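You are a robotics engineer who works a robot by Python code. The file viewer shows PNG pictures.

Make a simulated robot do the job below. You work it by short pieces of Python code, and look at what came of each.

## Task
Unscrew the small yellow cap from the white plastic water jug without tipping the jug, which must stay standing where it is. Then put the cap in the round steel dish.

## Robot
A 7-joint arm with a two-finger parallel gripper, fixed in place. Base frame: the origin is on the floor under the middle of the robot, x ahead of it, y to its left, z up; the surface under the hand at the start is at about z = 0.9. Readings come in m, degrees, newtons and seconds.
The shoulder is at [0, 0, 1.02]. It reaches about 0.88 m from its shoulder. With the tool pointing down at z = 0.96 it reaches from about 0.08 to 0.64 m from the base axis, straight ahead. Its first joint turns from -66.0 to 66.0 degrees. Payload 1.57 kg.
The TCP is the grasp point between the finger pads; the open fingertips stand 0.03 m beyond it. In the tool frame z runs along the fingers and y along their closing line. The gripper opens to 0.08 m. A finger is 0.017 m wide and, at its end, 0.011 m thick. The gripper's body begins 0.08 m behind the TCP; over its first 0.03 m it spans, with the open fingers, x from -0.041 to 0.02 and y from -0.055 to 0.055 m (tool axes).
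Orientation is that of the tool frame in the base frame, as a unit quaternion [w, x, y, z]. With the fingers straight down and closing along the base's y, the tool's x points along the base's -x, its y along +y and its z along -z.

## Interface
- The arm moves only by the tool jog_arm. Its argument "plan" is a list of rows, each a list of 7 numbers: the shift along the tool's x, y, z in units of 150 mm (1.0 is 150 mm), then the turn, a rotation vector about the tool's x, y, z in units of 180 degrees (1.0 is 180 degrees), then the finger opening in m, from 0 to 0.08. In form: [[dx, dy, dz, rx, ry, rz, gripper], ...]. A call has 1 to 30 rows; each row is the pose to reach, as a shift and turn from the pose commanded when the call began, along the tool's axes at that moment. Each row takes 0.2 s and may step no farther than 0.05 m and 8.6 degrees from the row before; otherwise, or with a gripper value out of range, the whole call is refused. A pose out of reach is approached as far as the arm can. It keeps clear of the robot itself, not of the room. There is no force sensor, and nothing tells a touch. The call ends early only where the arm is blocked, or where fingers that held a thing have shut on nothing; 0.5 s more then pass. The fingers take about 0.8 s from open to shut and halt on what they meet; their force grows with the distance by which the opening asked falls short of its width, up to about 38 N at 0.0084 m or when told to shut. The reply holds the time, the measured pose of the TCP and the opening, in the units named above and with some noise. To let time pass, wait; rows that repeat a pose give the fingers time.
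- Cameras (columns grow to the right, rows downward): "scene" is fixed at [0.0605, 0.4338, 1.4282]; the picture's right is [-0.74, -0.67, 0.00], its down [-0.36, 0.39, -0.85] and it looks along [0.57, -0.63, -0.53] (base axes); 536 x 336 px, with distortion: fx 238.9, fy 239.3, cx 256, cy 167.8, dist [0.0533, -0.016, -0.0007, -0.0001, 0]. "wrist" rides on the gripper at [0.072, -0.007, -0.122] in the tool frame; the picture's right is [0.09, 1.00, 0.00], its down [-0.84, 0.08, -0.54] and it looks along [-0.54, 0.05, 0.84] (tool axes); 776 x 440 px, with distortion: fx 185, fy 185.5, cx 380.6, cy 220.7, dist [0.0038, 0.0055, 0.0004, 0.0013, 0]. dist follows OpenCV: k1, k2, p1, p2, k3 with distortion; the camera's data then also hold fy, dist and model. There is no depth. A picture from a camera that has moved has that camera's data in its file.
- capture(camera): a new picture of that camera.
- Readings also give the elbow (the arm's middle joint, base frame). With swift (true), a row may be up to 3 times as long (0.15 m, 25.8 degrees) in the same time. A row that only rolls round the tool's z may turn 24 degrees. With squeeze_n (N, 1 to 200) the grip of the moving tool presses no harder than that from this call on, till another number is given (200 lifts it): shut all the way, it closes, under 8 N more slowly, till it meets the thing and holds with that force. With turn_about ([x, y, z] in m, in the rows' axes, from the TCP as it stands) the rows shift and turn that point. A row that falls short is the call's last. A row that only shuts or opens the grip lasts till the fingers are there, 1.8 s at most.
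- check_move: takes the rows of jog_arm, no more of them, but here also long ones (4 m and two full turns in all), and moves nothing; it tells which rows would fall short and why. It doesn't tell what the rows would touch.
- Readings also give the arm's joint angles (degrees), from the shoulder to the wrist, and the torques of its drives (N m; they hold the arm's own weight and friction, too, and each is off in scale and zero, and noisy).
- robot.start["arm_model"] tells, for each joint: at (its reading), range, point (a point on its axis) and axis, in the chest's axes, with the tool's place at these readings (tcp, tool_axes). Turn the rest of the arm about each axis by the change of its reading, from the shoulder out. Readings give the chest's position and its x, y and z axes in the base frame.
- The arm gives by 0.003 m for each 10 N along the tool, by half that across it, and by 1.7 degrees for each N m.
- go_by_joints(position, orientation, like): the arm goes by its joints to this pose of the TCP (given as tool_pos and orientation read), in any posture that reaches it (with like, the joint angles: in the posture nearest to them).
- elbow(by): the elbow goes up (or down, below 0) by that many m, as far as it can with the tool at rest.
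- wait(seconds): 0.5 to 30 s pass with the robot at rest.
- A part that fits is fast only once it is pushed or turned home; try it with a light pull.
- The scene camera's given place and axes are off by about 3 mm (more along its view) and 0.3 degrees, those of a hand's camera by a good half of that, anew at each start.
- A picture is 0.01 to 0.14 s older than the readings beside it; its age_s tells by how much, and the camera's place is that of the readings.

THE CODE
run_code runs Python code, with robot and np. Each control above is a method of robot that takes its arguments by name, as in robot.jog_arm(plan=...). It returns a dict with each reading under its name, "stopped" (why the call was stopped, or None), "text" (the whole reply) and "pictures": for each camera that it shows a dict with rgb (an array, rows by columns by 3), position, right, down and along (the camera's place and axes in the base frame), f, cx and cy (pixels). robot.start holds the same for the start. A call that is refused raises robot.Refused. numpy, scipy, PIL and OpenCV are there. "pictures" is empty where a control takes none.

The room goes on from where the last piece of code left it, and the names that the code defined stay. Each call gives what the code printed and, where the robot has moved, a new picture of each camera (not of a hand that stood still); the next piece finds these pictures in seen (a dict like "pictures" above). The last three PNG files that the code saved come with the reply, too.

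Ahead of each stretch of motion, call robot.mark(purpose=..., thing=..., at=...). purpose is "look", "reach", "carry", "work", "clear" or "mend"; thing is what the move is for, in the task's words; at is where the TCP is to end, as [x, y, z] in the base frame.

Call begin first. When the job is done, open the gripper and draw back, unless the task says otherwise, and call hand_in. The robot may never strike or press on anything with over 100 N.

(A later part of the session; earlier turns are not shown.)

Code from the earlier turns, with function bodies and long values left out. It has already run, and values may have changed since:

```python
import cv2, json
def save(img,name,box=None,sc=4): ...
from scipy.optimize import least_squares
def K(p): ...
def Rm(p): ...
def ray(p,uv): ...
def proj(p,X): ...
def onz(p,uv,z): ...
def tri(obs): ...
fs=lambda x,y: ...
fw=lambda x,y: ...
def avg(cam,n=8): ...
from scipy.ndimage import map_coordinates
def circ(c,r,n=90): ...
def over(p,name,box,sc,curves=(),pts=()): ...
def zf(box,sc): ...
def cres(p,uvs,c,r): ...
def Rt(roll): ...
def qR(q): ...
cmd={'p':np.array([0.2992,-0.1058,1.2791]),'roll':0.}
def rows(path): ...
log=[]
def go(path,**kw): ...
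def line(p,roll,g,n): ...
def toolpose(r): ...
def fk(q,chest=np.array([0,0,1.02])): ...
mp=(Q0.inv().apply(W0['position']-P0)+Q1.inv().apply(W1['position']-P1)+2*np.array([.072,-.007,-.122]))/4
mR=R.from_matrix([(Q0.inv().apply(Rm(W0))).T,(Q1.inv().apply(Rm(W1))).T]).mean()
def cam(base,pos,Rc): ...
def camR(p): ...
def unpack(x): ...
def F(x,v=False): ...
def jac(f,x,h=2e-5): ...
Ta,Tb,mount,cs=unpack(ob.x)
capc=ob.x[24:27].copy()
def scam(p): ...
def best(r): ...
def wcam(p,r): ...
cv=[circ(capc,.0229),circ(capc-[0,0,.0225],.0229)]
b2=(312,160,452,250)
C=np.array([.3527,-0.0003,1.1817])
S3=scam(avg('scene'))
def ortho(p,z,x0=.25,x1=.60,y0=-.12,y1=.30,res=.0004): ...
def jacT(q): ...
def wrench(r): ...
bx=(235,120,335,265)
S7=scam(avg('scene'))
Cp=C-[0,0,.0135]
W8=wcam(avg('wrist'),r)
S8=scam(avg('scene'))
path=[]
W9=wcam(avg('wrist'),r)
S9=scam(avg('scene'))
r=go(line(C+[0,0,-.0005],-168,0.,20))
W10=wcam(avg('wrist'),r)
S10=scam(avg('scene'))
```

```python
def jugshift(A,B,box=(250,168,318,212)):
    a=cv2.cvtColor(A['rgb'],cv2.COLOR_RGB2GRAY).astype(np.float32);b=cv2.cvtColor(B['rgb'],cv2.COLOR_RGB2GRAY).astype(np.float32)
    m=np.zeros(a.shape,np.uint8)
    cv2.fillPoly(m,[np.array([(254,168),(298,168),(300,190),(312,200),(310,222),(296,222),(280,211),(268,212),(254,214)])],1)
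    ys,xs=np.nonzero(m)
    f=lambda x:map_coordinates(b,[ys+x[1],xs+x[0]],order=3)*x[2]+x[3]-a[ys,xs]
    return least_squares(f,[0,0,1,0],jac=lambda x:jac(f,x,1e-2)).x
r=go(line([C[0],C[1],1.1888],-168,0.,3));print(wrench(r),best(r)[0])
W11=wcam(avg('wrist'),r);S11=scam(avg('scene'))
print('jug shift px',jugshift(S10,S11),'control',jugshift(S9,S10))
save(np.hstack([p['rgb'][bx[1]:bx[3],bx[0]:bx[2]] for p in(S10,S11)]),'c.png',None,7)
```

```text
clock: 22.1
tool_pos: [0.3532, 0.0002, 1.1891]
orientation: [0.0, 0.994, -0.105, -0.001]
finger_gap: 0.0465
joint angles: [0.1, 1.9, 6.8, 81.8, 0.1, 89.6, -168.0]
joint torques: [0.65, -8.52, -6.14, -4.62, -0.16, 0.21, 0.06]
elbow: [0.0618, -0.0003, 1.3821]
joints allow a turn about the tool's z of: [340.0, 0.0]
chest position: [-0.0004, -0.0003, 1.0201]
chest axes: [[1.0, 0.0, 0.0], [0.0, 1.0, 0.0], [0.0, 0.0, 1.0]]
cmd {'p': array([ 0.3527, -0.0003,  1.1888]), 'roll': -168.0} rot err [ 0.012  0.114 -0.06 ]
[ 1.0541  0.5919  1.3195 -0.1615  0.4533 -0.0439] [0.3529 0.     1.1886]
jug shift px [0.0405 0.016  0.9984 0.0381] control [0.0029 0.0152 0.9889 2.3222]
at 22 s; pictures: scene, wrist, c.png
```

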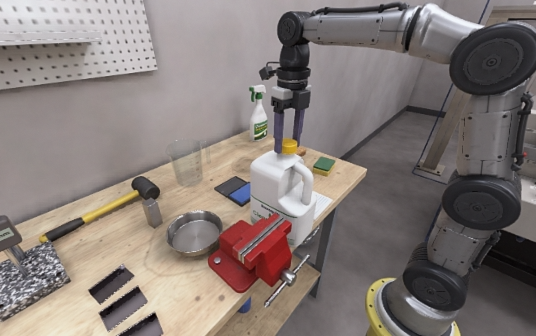

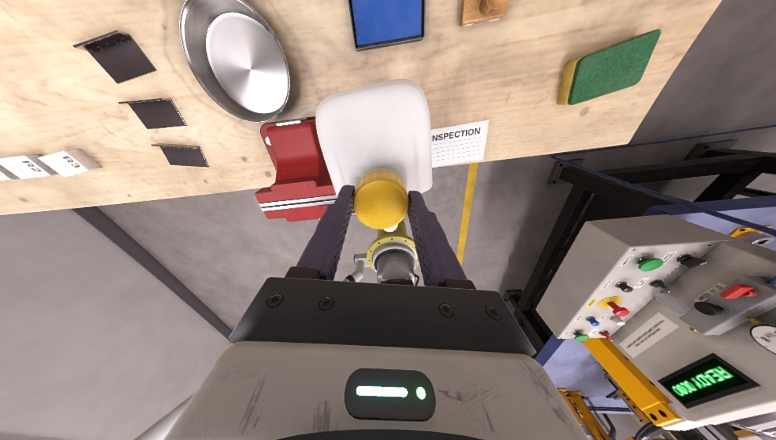

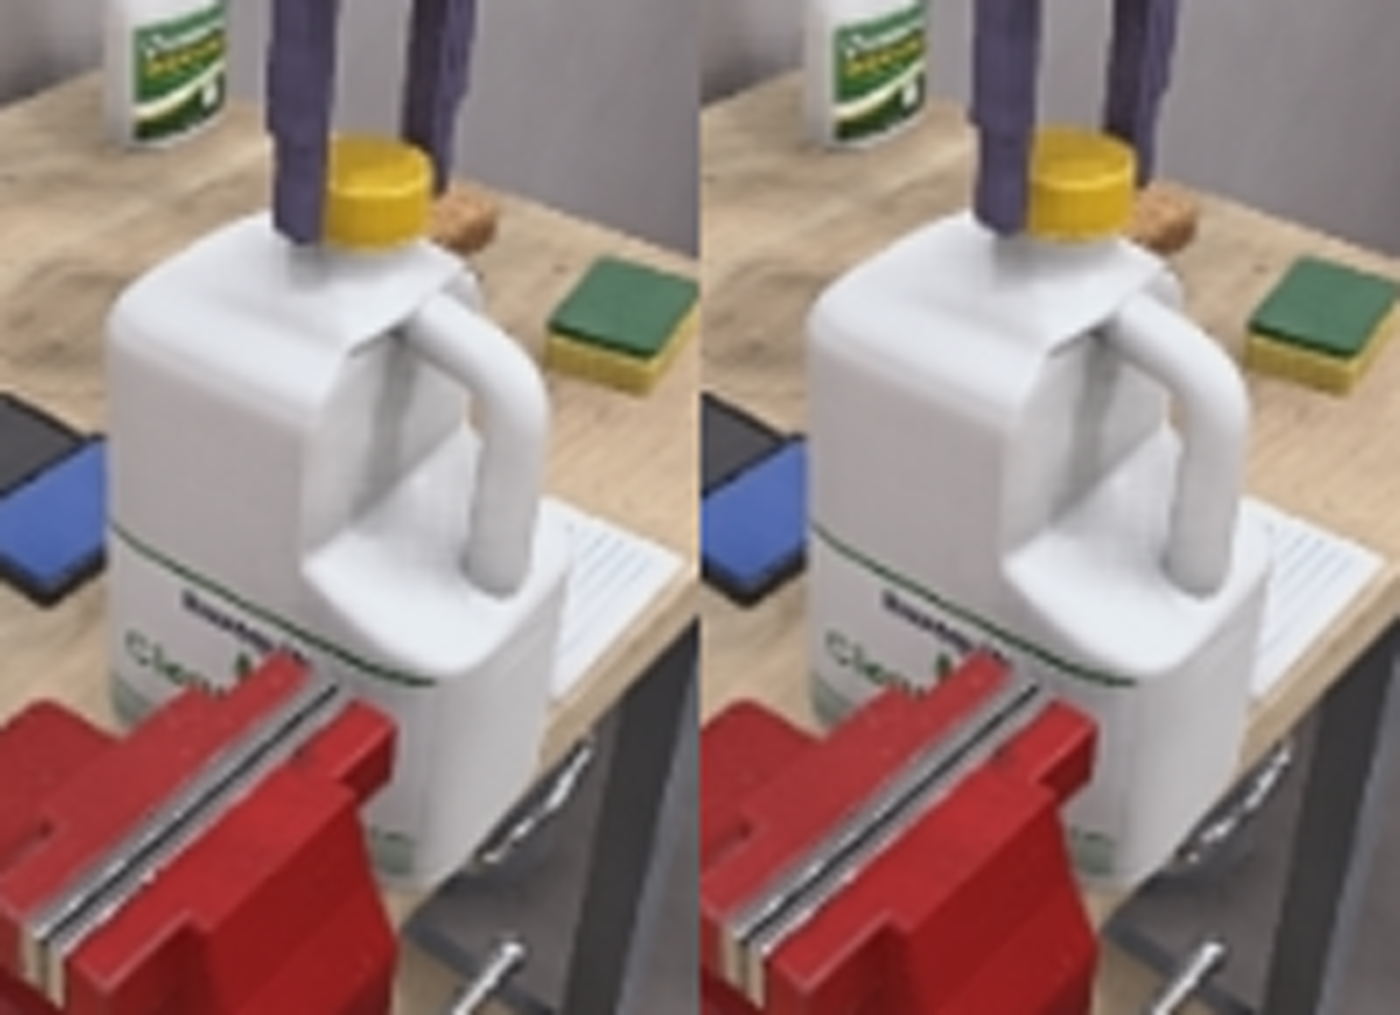

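```python
dc=np.array([.4927,.2034,.911]);dcv=[circ([.4927,.2034,.943],.072),circ(dc,.061)]
over(W10,'a.png',(165,0,305,135),8,dcv,pts=[dc])
over(W9,'b.png',(420,170,520,290),9,dcv,pts=[dc])
over(S10,'c.png',(125,170,240,270),10,dcv,pts=[dc])
```

```text
at 22 s; pictures: a.png, b.png, c.png
```

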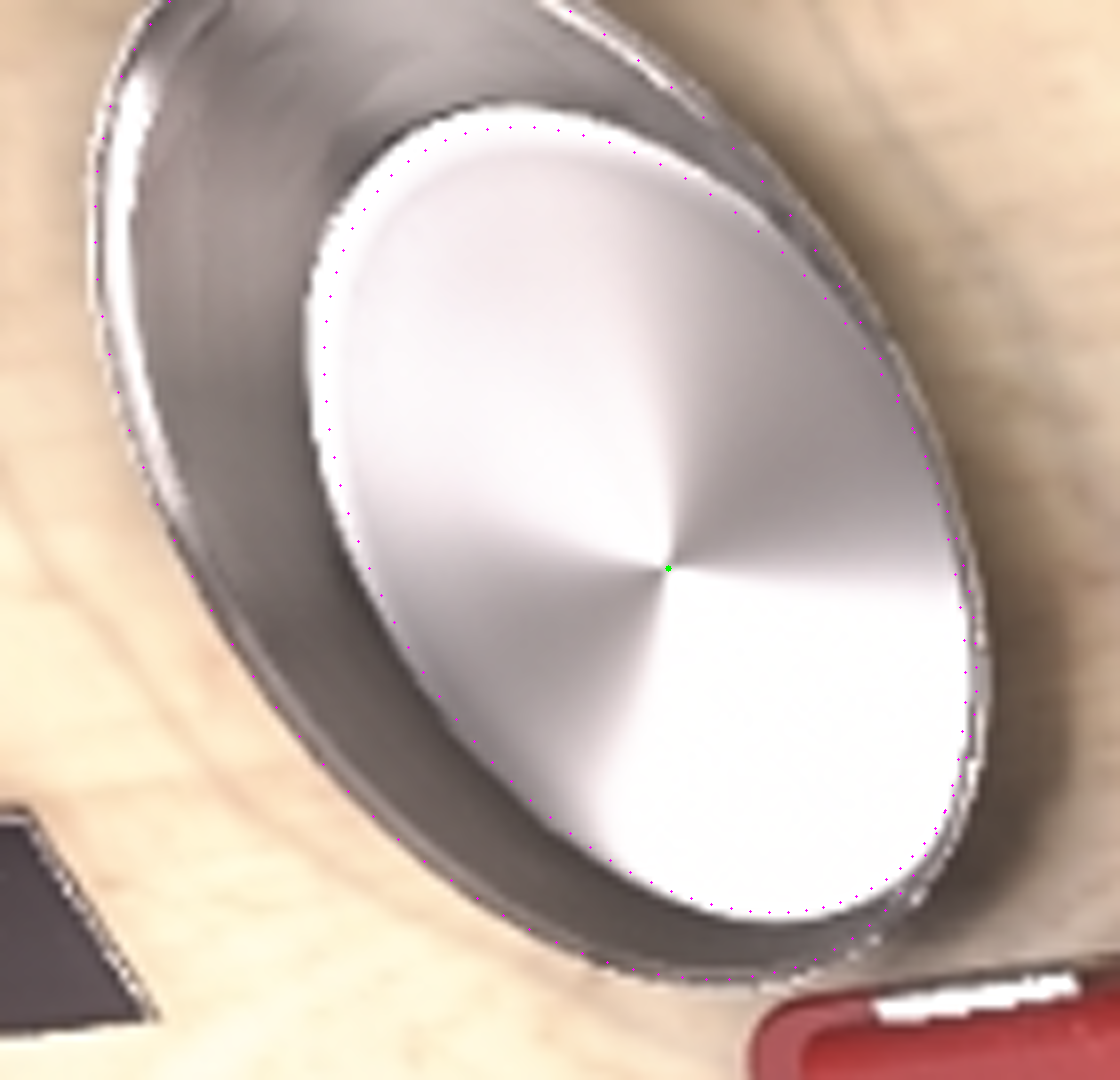

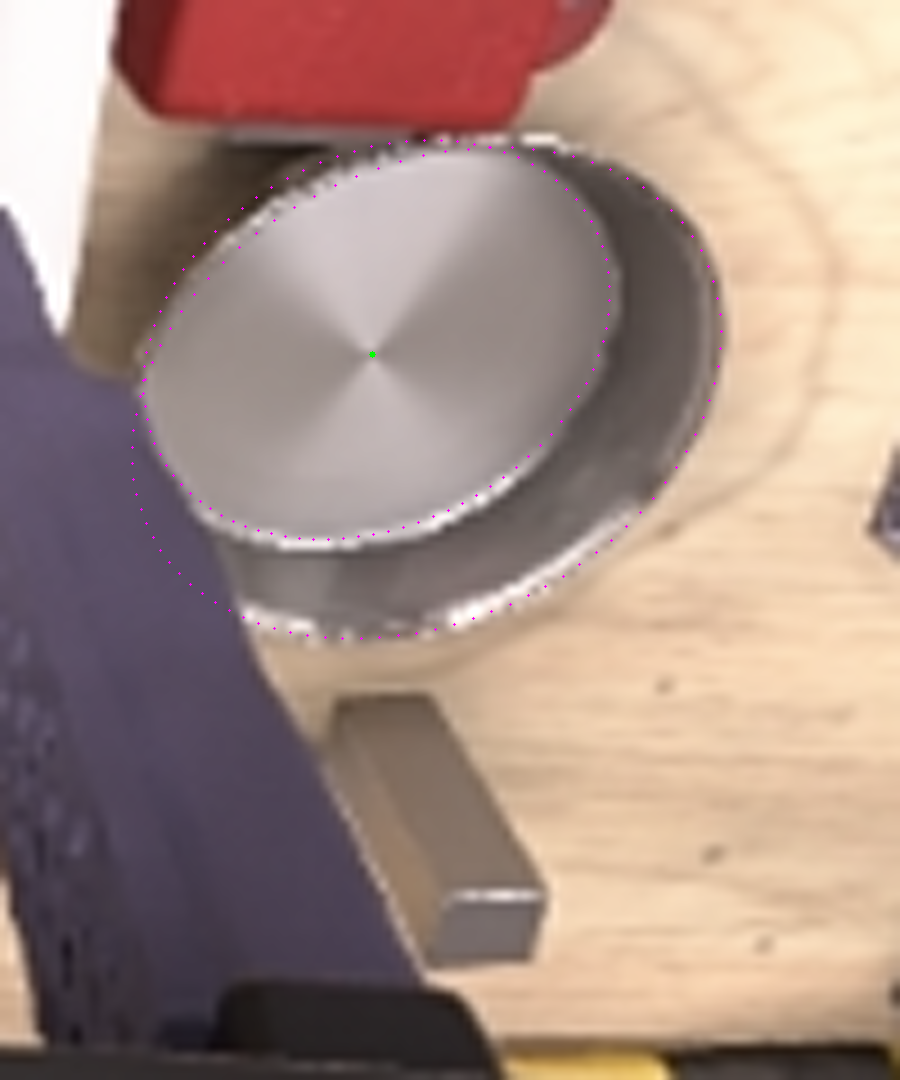

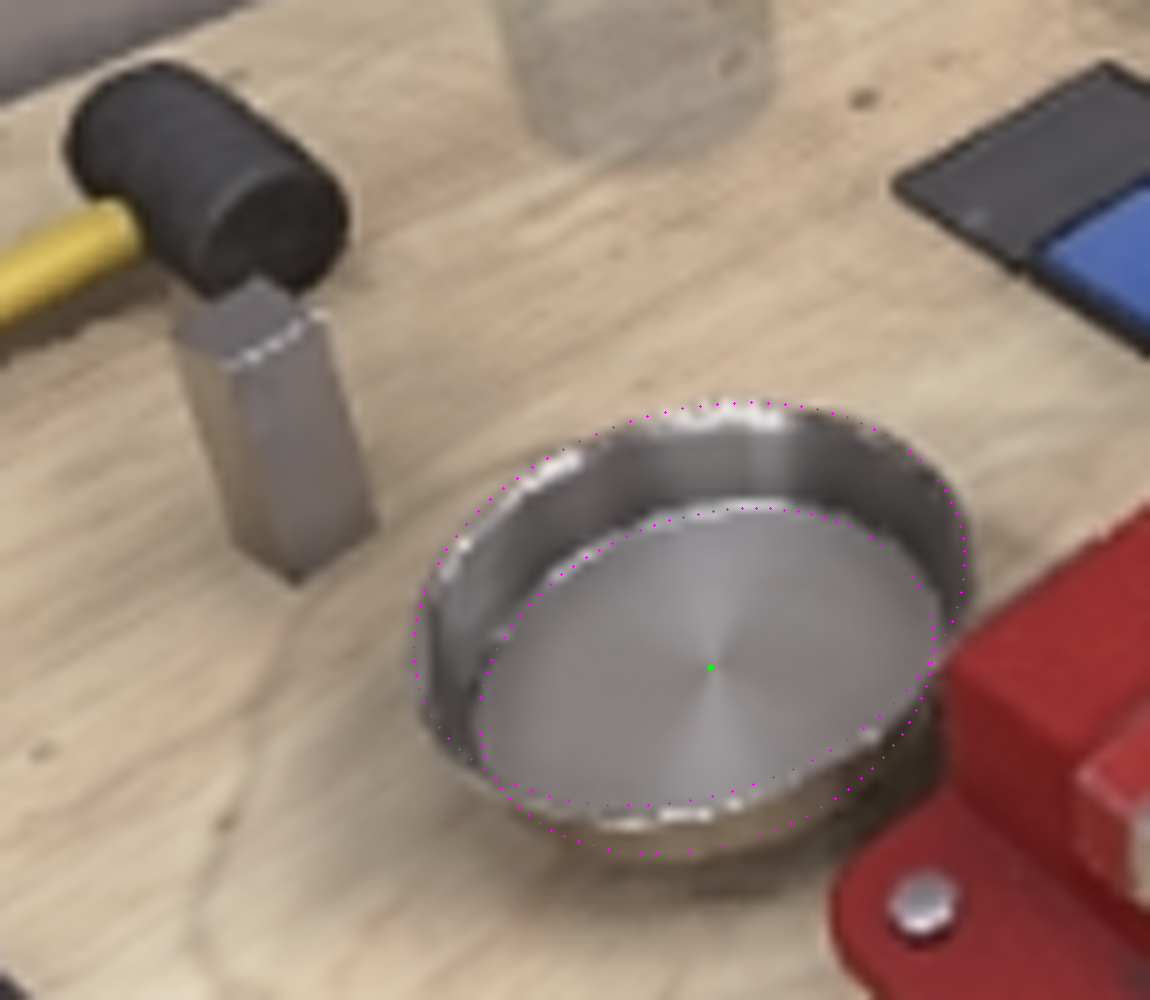

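```python
from scipy.interpolate import PchipInterpolator
dc,e=tri([(W10,np.array(zf((165,0),8)(668,568))),(W9,np.array(zf((420,170),9)(372,355))),(S10,np.array(zf((125,170),10)(712,670))),(cs['W0'],np.array(fw(635,755)))]);print(dc,e)
end=np.array([dc[0],dc[1],dc[2]+.0352])
kt=[0,2,4,7,10,14,17,20]
kp=np.array([[C[0],C[1],1.199],[C[0],C[1],1.224],[.372,.035,1.228],[.43,.125,1.205],[.48,.19,1.13],[end[0],end[1],1.015],[end[0],end[1],.962],end])
sp=PchipInterpolator(kt,kp)
path=[(sp(i),-168,0.) for i in range(1,21)]
ck=robot.check_move(plan=[[float(v) for v in row] for row in rows(path)])['text'];print(ck)
if 'would fall short: row' not in ck and abs(dc[2]-.911)<.003:
    robot.mark(purpose='carry',thing='small yellow cap',at=[float(v) for v in end])
    r=go(line(kp[0],-168,0.,2))
    S12=scam(avg('scene',4));js=jugshift(S10,S12);print('jug',js)
    if np.hypot(*js[:2])<.3:
        r=go(path);print(best(r)[0])
        W13=wcam(avg('wrist'),r);S13=scam(avg('scene'))
        print('jug',jugshift(S10,S13))
        cvd=[circ(np.r_[best(r)[0][:2],dc[2]],.0229)]
        over(S13,'a.png',(140,130,330,270),7,cvd)
        over(W13,'b.png',(282,110,482,290),6,cvd+[circ(dc,.063)])
```

```text
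[0.493  0.2036 0.9111] [array([-0.3, -0.3]), array([0.1, 0. ]), array([-0.3, -0.4]), array([-0.1, -0.5])]
every row is in reach
clock: 22.9
tool_pos: [0.3533, -0.0003, 1.1984]
orientation: [0.0, 0.994, -0.105, -0.001]
finger_gap: 0.0476
joint angles: [0.0, 2.6, 5.8, 80.0, 0.0, 91.7, -167.9]
joint torques: [0.7, -8.2, -6.24, -4.76, -0.04, 0.04, 0.02]
elbow: [0.0617, 0.001, 1.3848]
joints allow a turn about the tool's z of: [340.0, 0.0]
chest position: [-0.0004, -0.0003, 1.0201]
chest axes: [[1.0, 0.0, 0.0], [0.0, 1.0, 0.0], [0.0, 0.0, 1.0]]
cmd {'p': array([ 0.3527, -0.0003,  1.199 ]), 'roll': -168.0} rot err [ 0.012  0.114 -0.06 ]
jug [0.0279 0.0129 0.9983 0.2963]
clock: 23.9
tool_pos: [0.3688, 0.0258, 1.2271]
orientation: [0.001, 0.994, -0.105, -0.001]
finger_gap: 0.0057
joint angles: [-4.2, 7.5, 2.9, 71.6, -0.1, 98.1, -163.8]
joint torques: [1.06, -10.4, -6.03, -4.02, -0.01, -0.05, -0.03]
elbow: [0.0843, 0.0057, 1.3801]
joints allow a turn about the tool's z of: [330.0, 0.0]
chest position: [-0.0004, -0.0003, 1.0201]
chest axes: [[1.0, 0.0, 0.0], [0.0, 1.0, 0.0], [0.0, 0.0, 1.0]]
stopped in row 4: the held thing left the tool; the commanded pose is now the measured one
cmd {'p': array([0.493 , 0.2036, 0.9463]), 'roll': -168.0} rot err [-0.102  0.126 -0.06 ]
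[0.3683 0.0263 1.2273]
jug [ 0.0298  0.0051  1.0152 -1.4935]
at 24 s; pictures: scene, wrist, a.png, b.png
```

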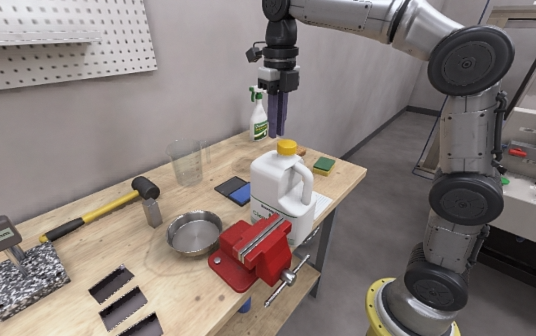

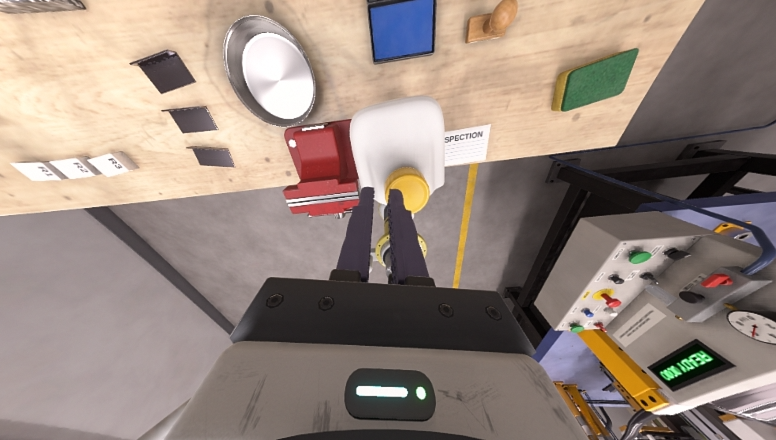

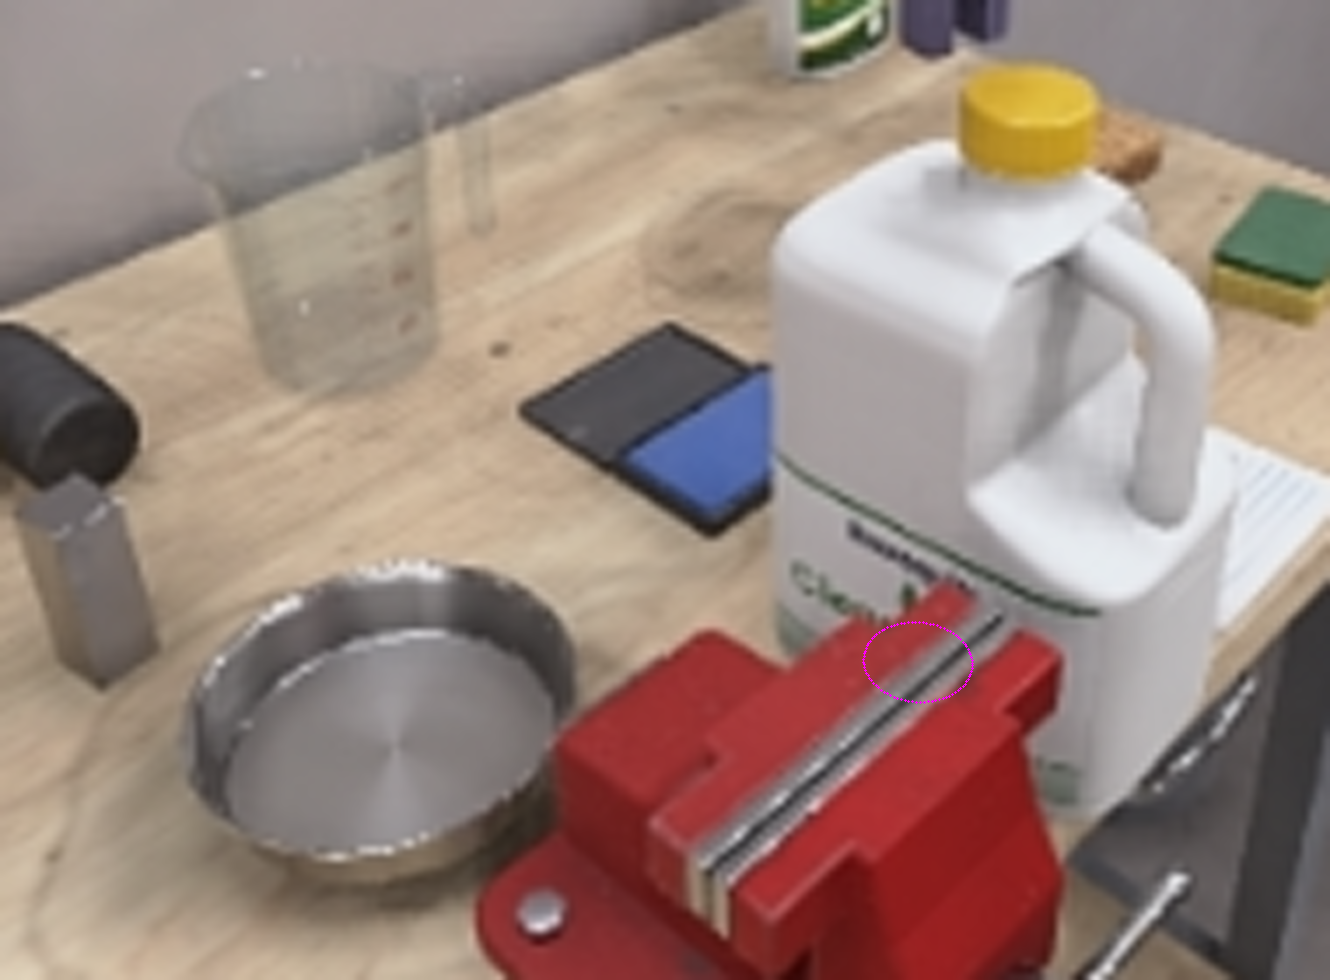

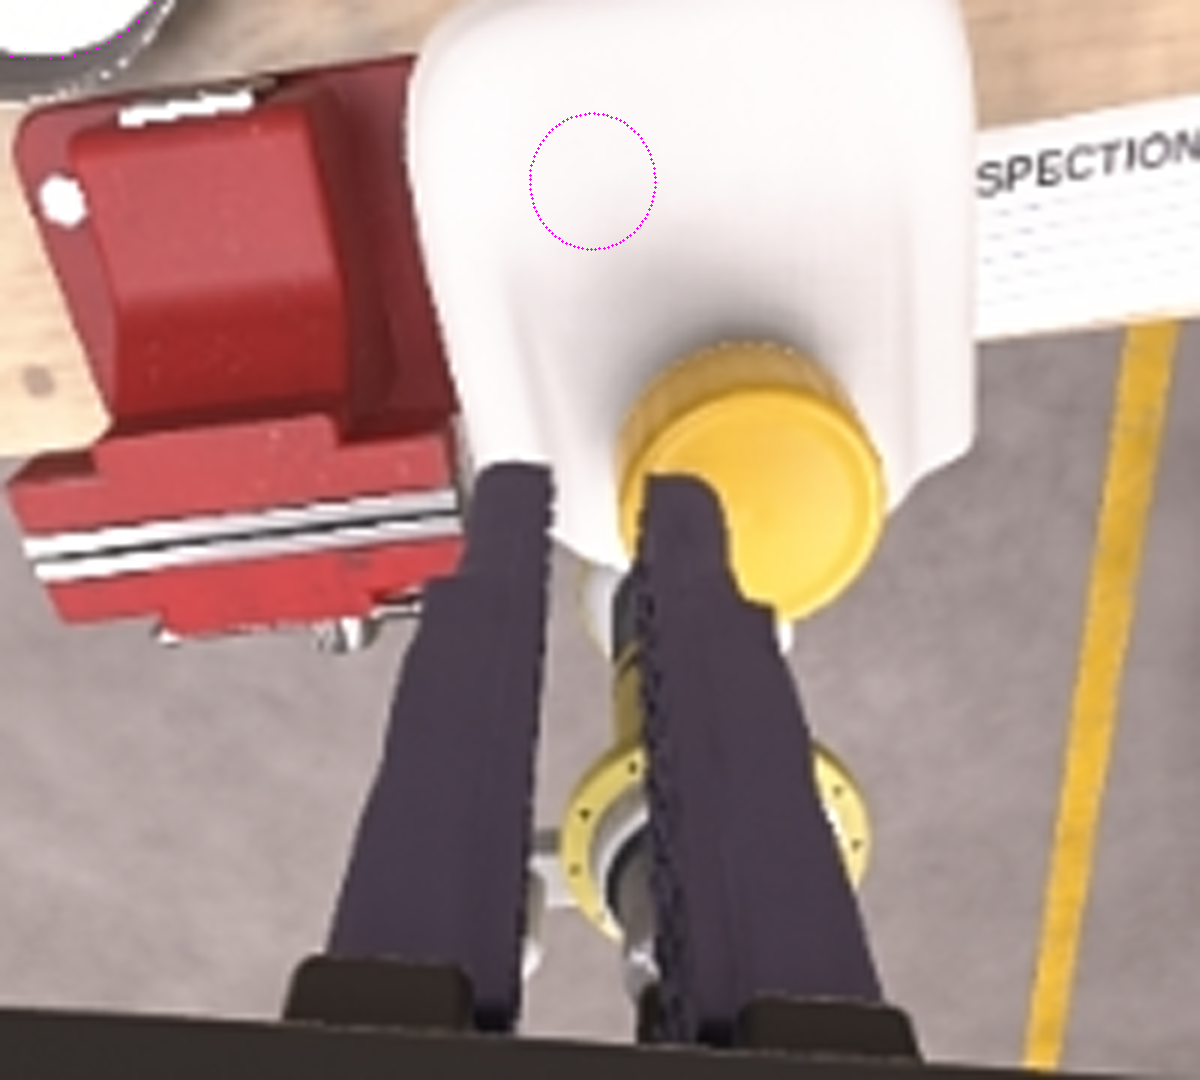

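```python
rl=log[-1]
cmd['p']=best(rl)[0]
print([list(l['pictures']) for l in log[-3:]])
bb=(262,118,312,168)
ims=[S10,S11,S12,S13]
save(np.hstack([p['rgb'][bb[1]:bb[3],bb[0]:bb[2]] for p in ims]),'a.png',None,9)
ws=[W10,W11]+[l['pictures']['wrist'] for l in log[-2:] if 'wrist' in l['pictures']]
save(np.hstack([p['rgb'][155:250,335:435] for p in ws]),'b.png',None,5)
c2=capc+[0,0,.0035]
over(W13,'c.png',(350,150,450,230),12,[circ(c2,.0229),circ(c2-[0,0,.0225],.0229)])
```

```text
[[], [], []]
at 24 s; pictures: a.png, b.png, c.png
```

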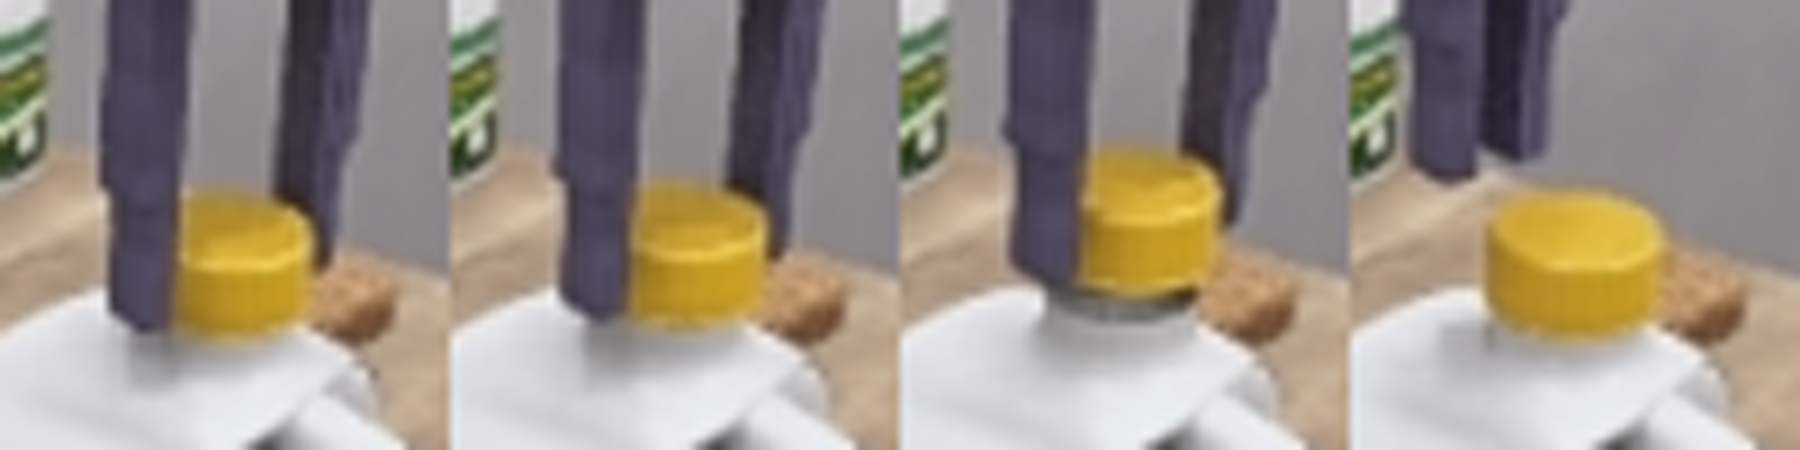

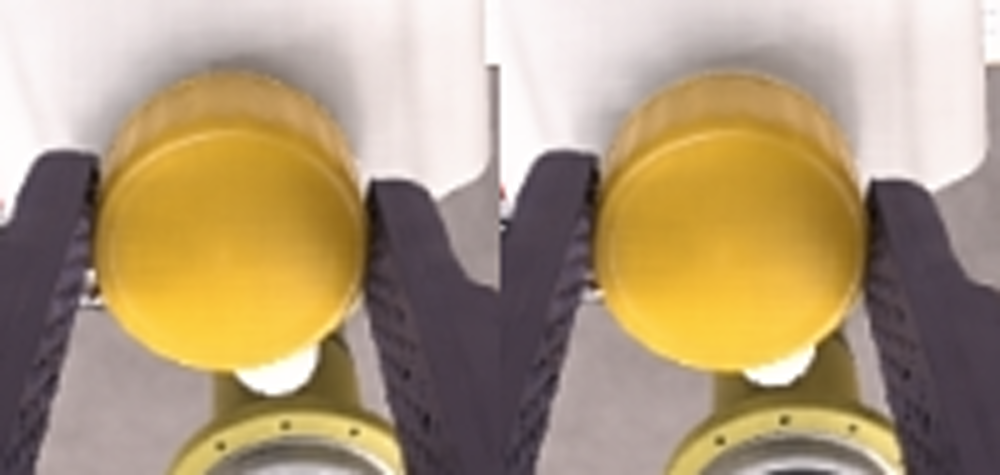

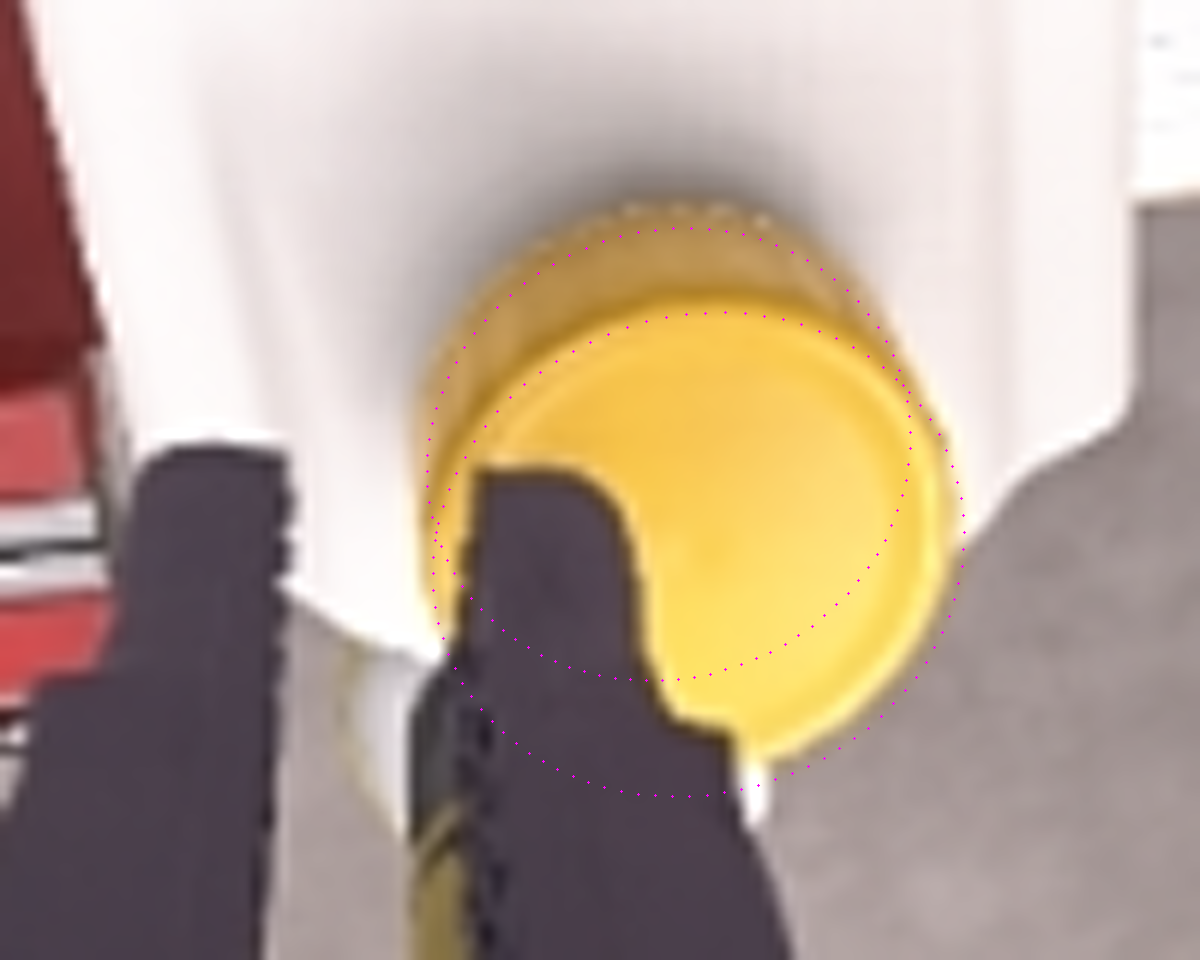

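```python
W14r=avg('wrist');S14=scam(avg('scene'))
print([ (x['pictures']['wrist']['age_s']) for x in W14r['rs']])
Q14=camR(W14r)*mR.inv();P14=W14r['position']-Q14.apply(mp);print(P14,np.degrees((Q14*Rt(-168).inv()).as_rotvec()))
W14=cam(W14r,P14+Q14.apply(mount[0]),Q14*mount[1])
cv2_=[circ(c2,.0229),circ(c2-[0,0,.0225],.0229)]
over(W14,'a.png',(350,150,450,230),12,cv2_)
over(S14,'b.png',(262,118,312,168),20,cv2_)
print(log[-2]['text'])
```

```text
[0.048, 0.048, 0.048, 0.048, 0.048, 0.048, 0.048, 0.048]
[0.3657 0.0252 1.2278] [-0.1529  0.1901 -0.083 ]
clock: 22.9
tool_pos: [0.3533, -0.0003, 1.1984]
orientation: [0.0, 0.994, -0.105, -0.001]
finger_gap: 0.0476
joint angles: [0.0, 2.6, 5.8, 80.0, 0.0, 91.7, -167.9]
joint torques: [0.7, -8.2, -6.24, -4.76, -0.04, 0.04, 0.02]
elbow: [0.0617, 0.001, 1.3848]
joints allow a turn about the tool's z of: [340.0, 0.0]
chest position: [-0.0004, -0.0003, 1.0201]
chest axes: [[1.0, 0.0, 0.0], [0.0, 1.0, 0.0], [0.0, 0.0, 1.0]]
at 24 s; pictures: a.png, b.png
```

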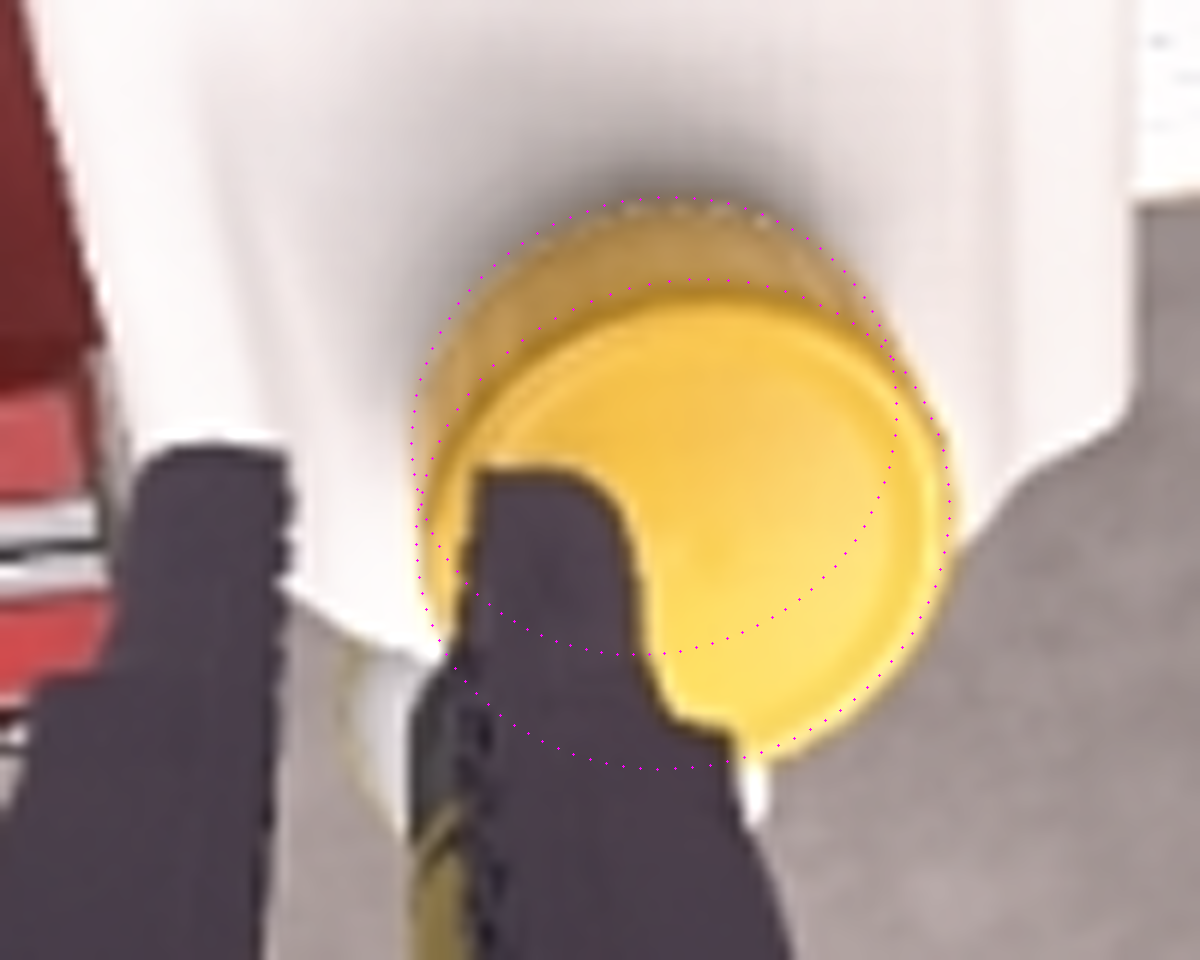

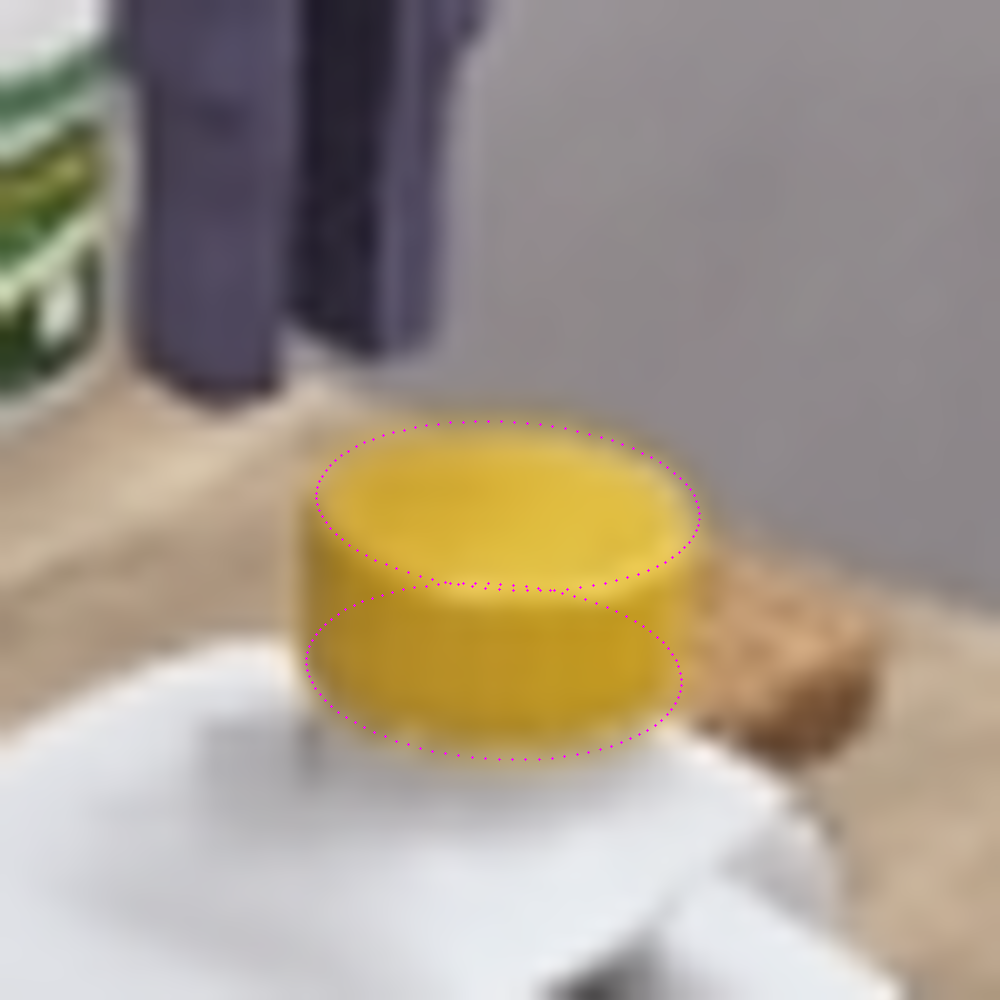

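```python
cmd['p']=np.array([0.367,0.0256,1.2274]);cmd['roll']=-168.
G=np.array([C[0],C[1],1.183])
robot.mark(purpose='mend',thing='small yellow cap',at=[float(v) for v in G])
sp=PchipInterpolator([0,3,6,9],np.array([cmd['p'],[.357,.007,1.224],[C[0],C[1],1.212],G]))
r=go([(sp(i),-168,.068) for i in range(1,10)]);print(best(r)[0])
W15=wcam(avg('wrist'),r);S15=scam(avg('scene'))
P,Q=best(r)
over(W15,'a.png',b2,10,cv2_,pts=[P+Q.apply([0,0,P[2]-c2[2]])])
over(S15,'b.png',(262,118,312,168),20,cv2_)
```

```text
clock: 26.1
tool_pos: [0.3537, 0.001, 1.1831]
orientation: [0.0, 0.994, -0.105, -0.002]
finger_gap: 0.0681
joint angles: [-0.1, 1.8, 7.4, 82.2, 0.0, 88.8, -167.8]
joint torques: [1.08, -9.33, -5.8, -4.45, -0.06, -0.07, -0.03]
elbow: [0.0625, 0.0013, 1.3824]
joints allow a turn about the tool's z of: [340.0, 0.0]
chest position: [-0.0004, -0.0003, 1.0201]
chest axes: [[1.0, 0.0, 0.0], [0.0, 1.0, 0.0], [0.0, 0.0, 1.0]]
cmd {'p': array([ 0.3527, -0.0003,  1.183 ]), 'roll': -168.0} rot err [ 0.024  0.228 -0.06 ]
[0.3538 0.0009 1.1831]
at 26 s; pictures: scene, wrist, a.png, b.png
```

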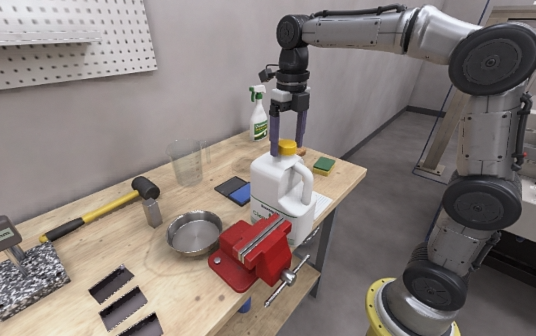

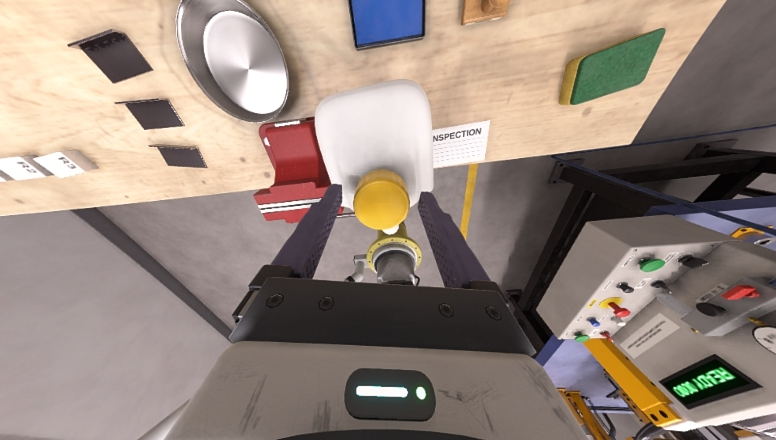

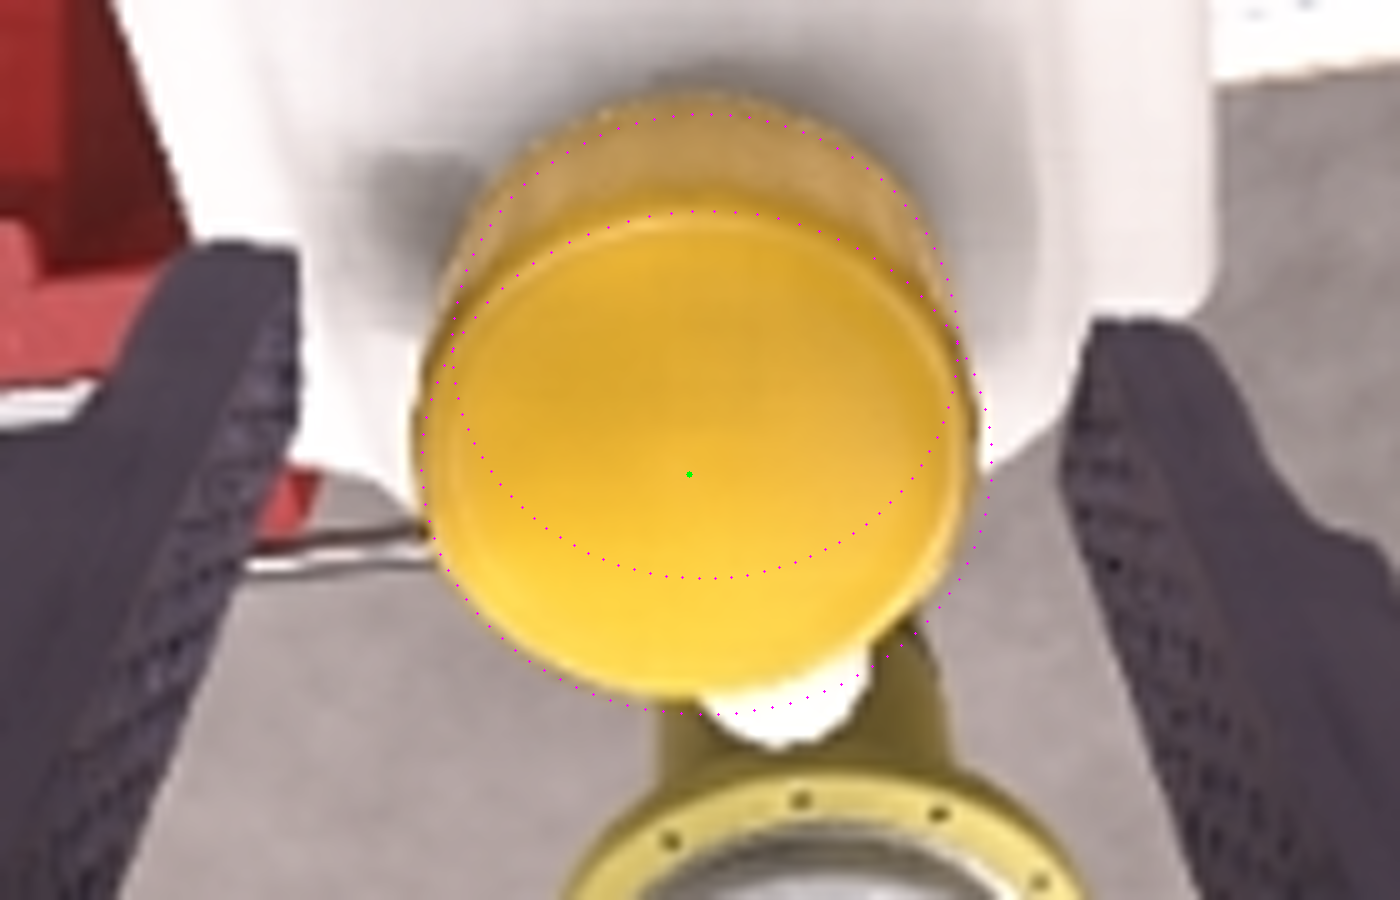

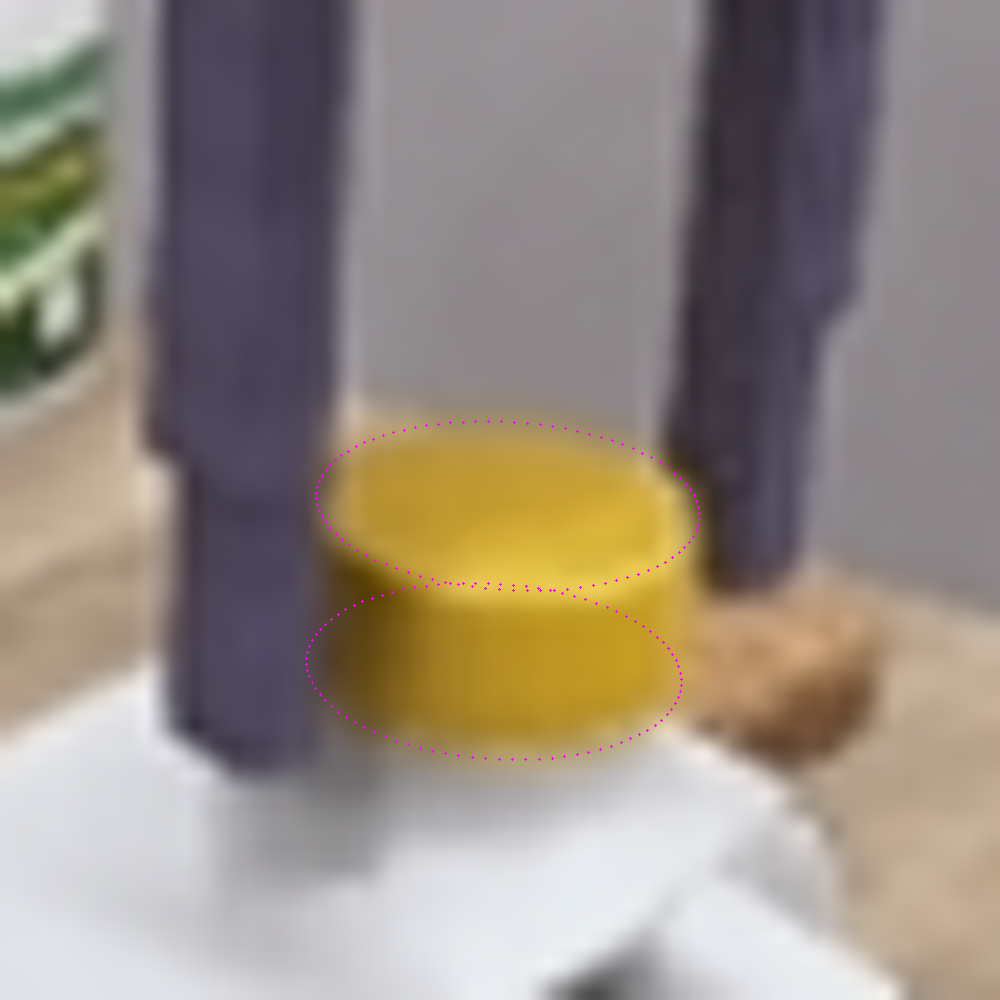

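```python
r=go([(G,-168,0.),(G+[0,0,.002],-168,0.),(G+[0,0,.005],-168,0.)])
S16=scam(avg('scene',4));js=jugshift(S10,S16);print('jug',js)
if abs(js[1])<.4 and .044<r['finger_gap']<.047:
    end=np.array([dc[0],dc[1],dc[2]+.0330])
    robot.mark(purpose='carry',thing='small yellow cap',at=[float(v) for v in end])
    r=go(line([C[0],C[1],1.215],-168,0.,3))
W17=wcam(avg('wrist'),r);S17=scam(avg('scene'));print('jug',jugshift(S10,S17))
over(W17,'a.png',b2,10)
over(S17,'b.png',(255,110,320,175),15)
```

```text
clock: 27.7
tool_pos: [0.3529, -0.0007, 1.1887]
orientation: [0.0, 0.994, -0.105, -0.001]
finger_gap: 0.0466
joint angles: [0.0, 1.9, 7.0, 81.4, -0.1, 89.8, -167.8]
joint torques: [0.57, -7.86, -6.35, -5.3, 0.0, -0.22, 0.0]
elbow: [0.0625, 0.0013, 1.3824]
joints allow a turn about the tool's z of: [340.0, 0.0]
chest position: [-0.0004, -0.0003, 1.0201]
chest axes: [[1.0, 0.0, 0.0], [0.0, 1.0, 0.0], [0.0, 0.0, 1.0]]
cmd {'p': array([ 0.3527, -0.0003,  1.188 ]), 'roll': -168.0} rot err [ 0.012  0.114 -0.06 ]
jug [ 0.4509  0.2487  1.0037 -0.9832]
clock: 28.6
tool_pos: [0.354, 0.0002, 1.2161]
orientation: [0.0, 0.994, -0.105, -0.001]
finger_gap: 0.0466
joint angles: [-0.1, 3.8, 4.6, 76.6, 0.0, 95.1, -167.8]
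joint torques: [0.56, -8.39, -6.09, -4.91, -0.07, 0.08, -0.02]
elbow: [0.0695, -0.0018, 1.3827]
joints allow a turn about the tool's z of: [340.0, 0.0]
chest position: [-0.0004, -0.0003, 1.0201]
chest axes: [[1.0, 0.0, 0.0], [0.0, 1.0, 0.0], [0.0, 0.0, 1.0]]
cmd {'p': array([ 0.3527, -0.0003,  1.215 ]), 'roll': -168.0} rot err [ 0.012  0.114 -0.06 ]
jug [0.4909 0.3044 0.9922 1.6195]
at 29 s; pictures: scene, wrist, a.png, b.png
```

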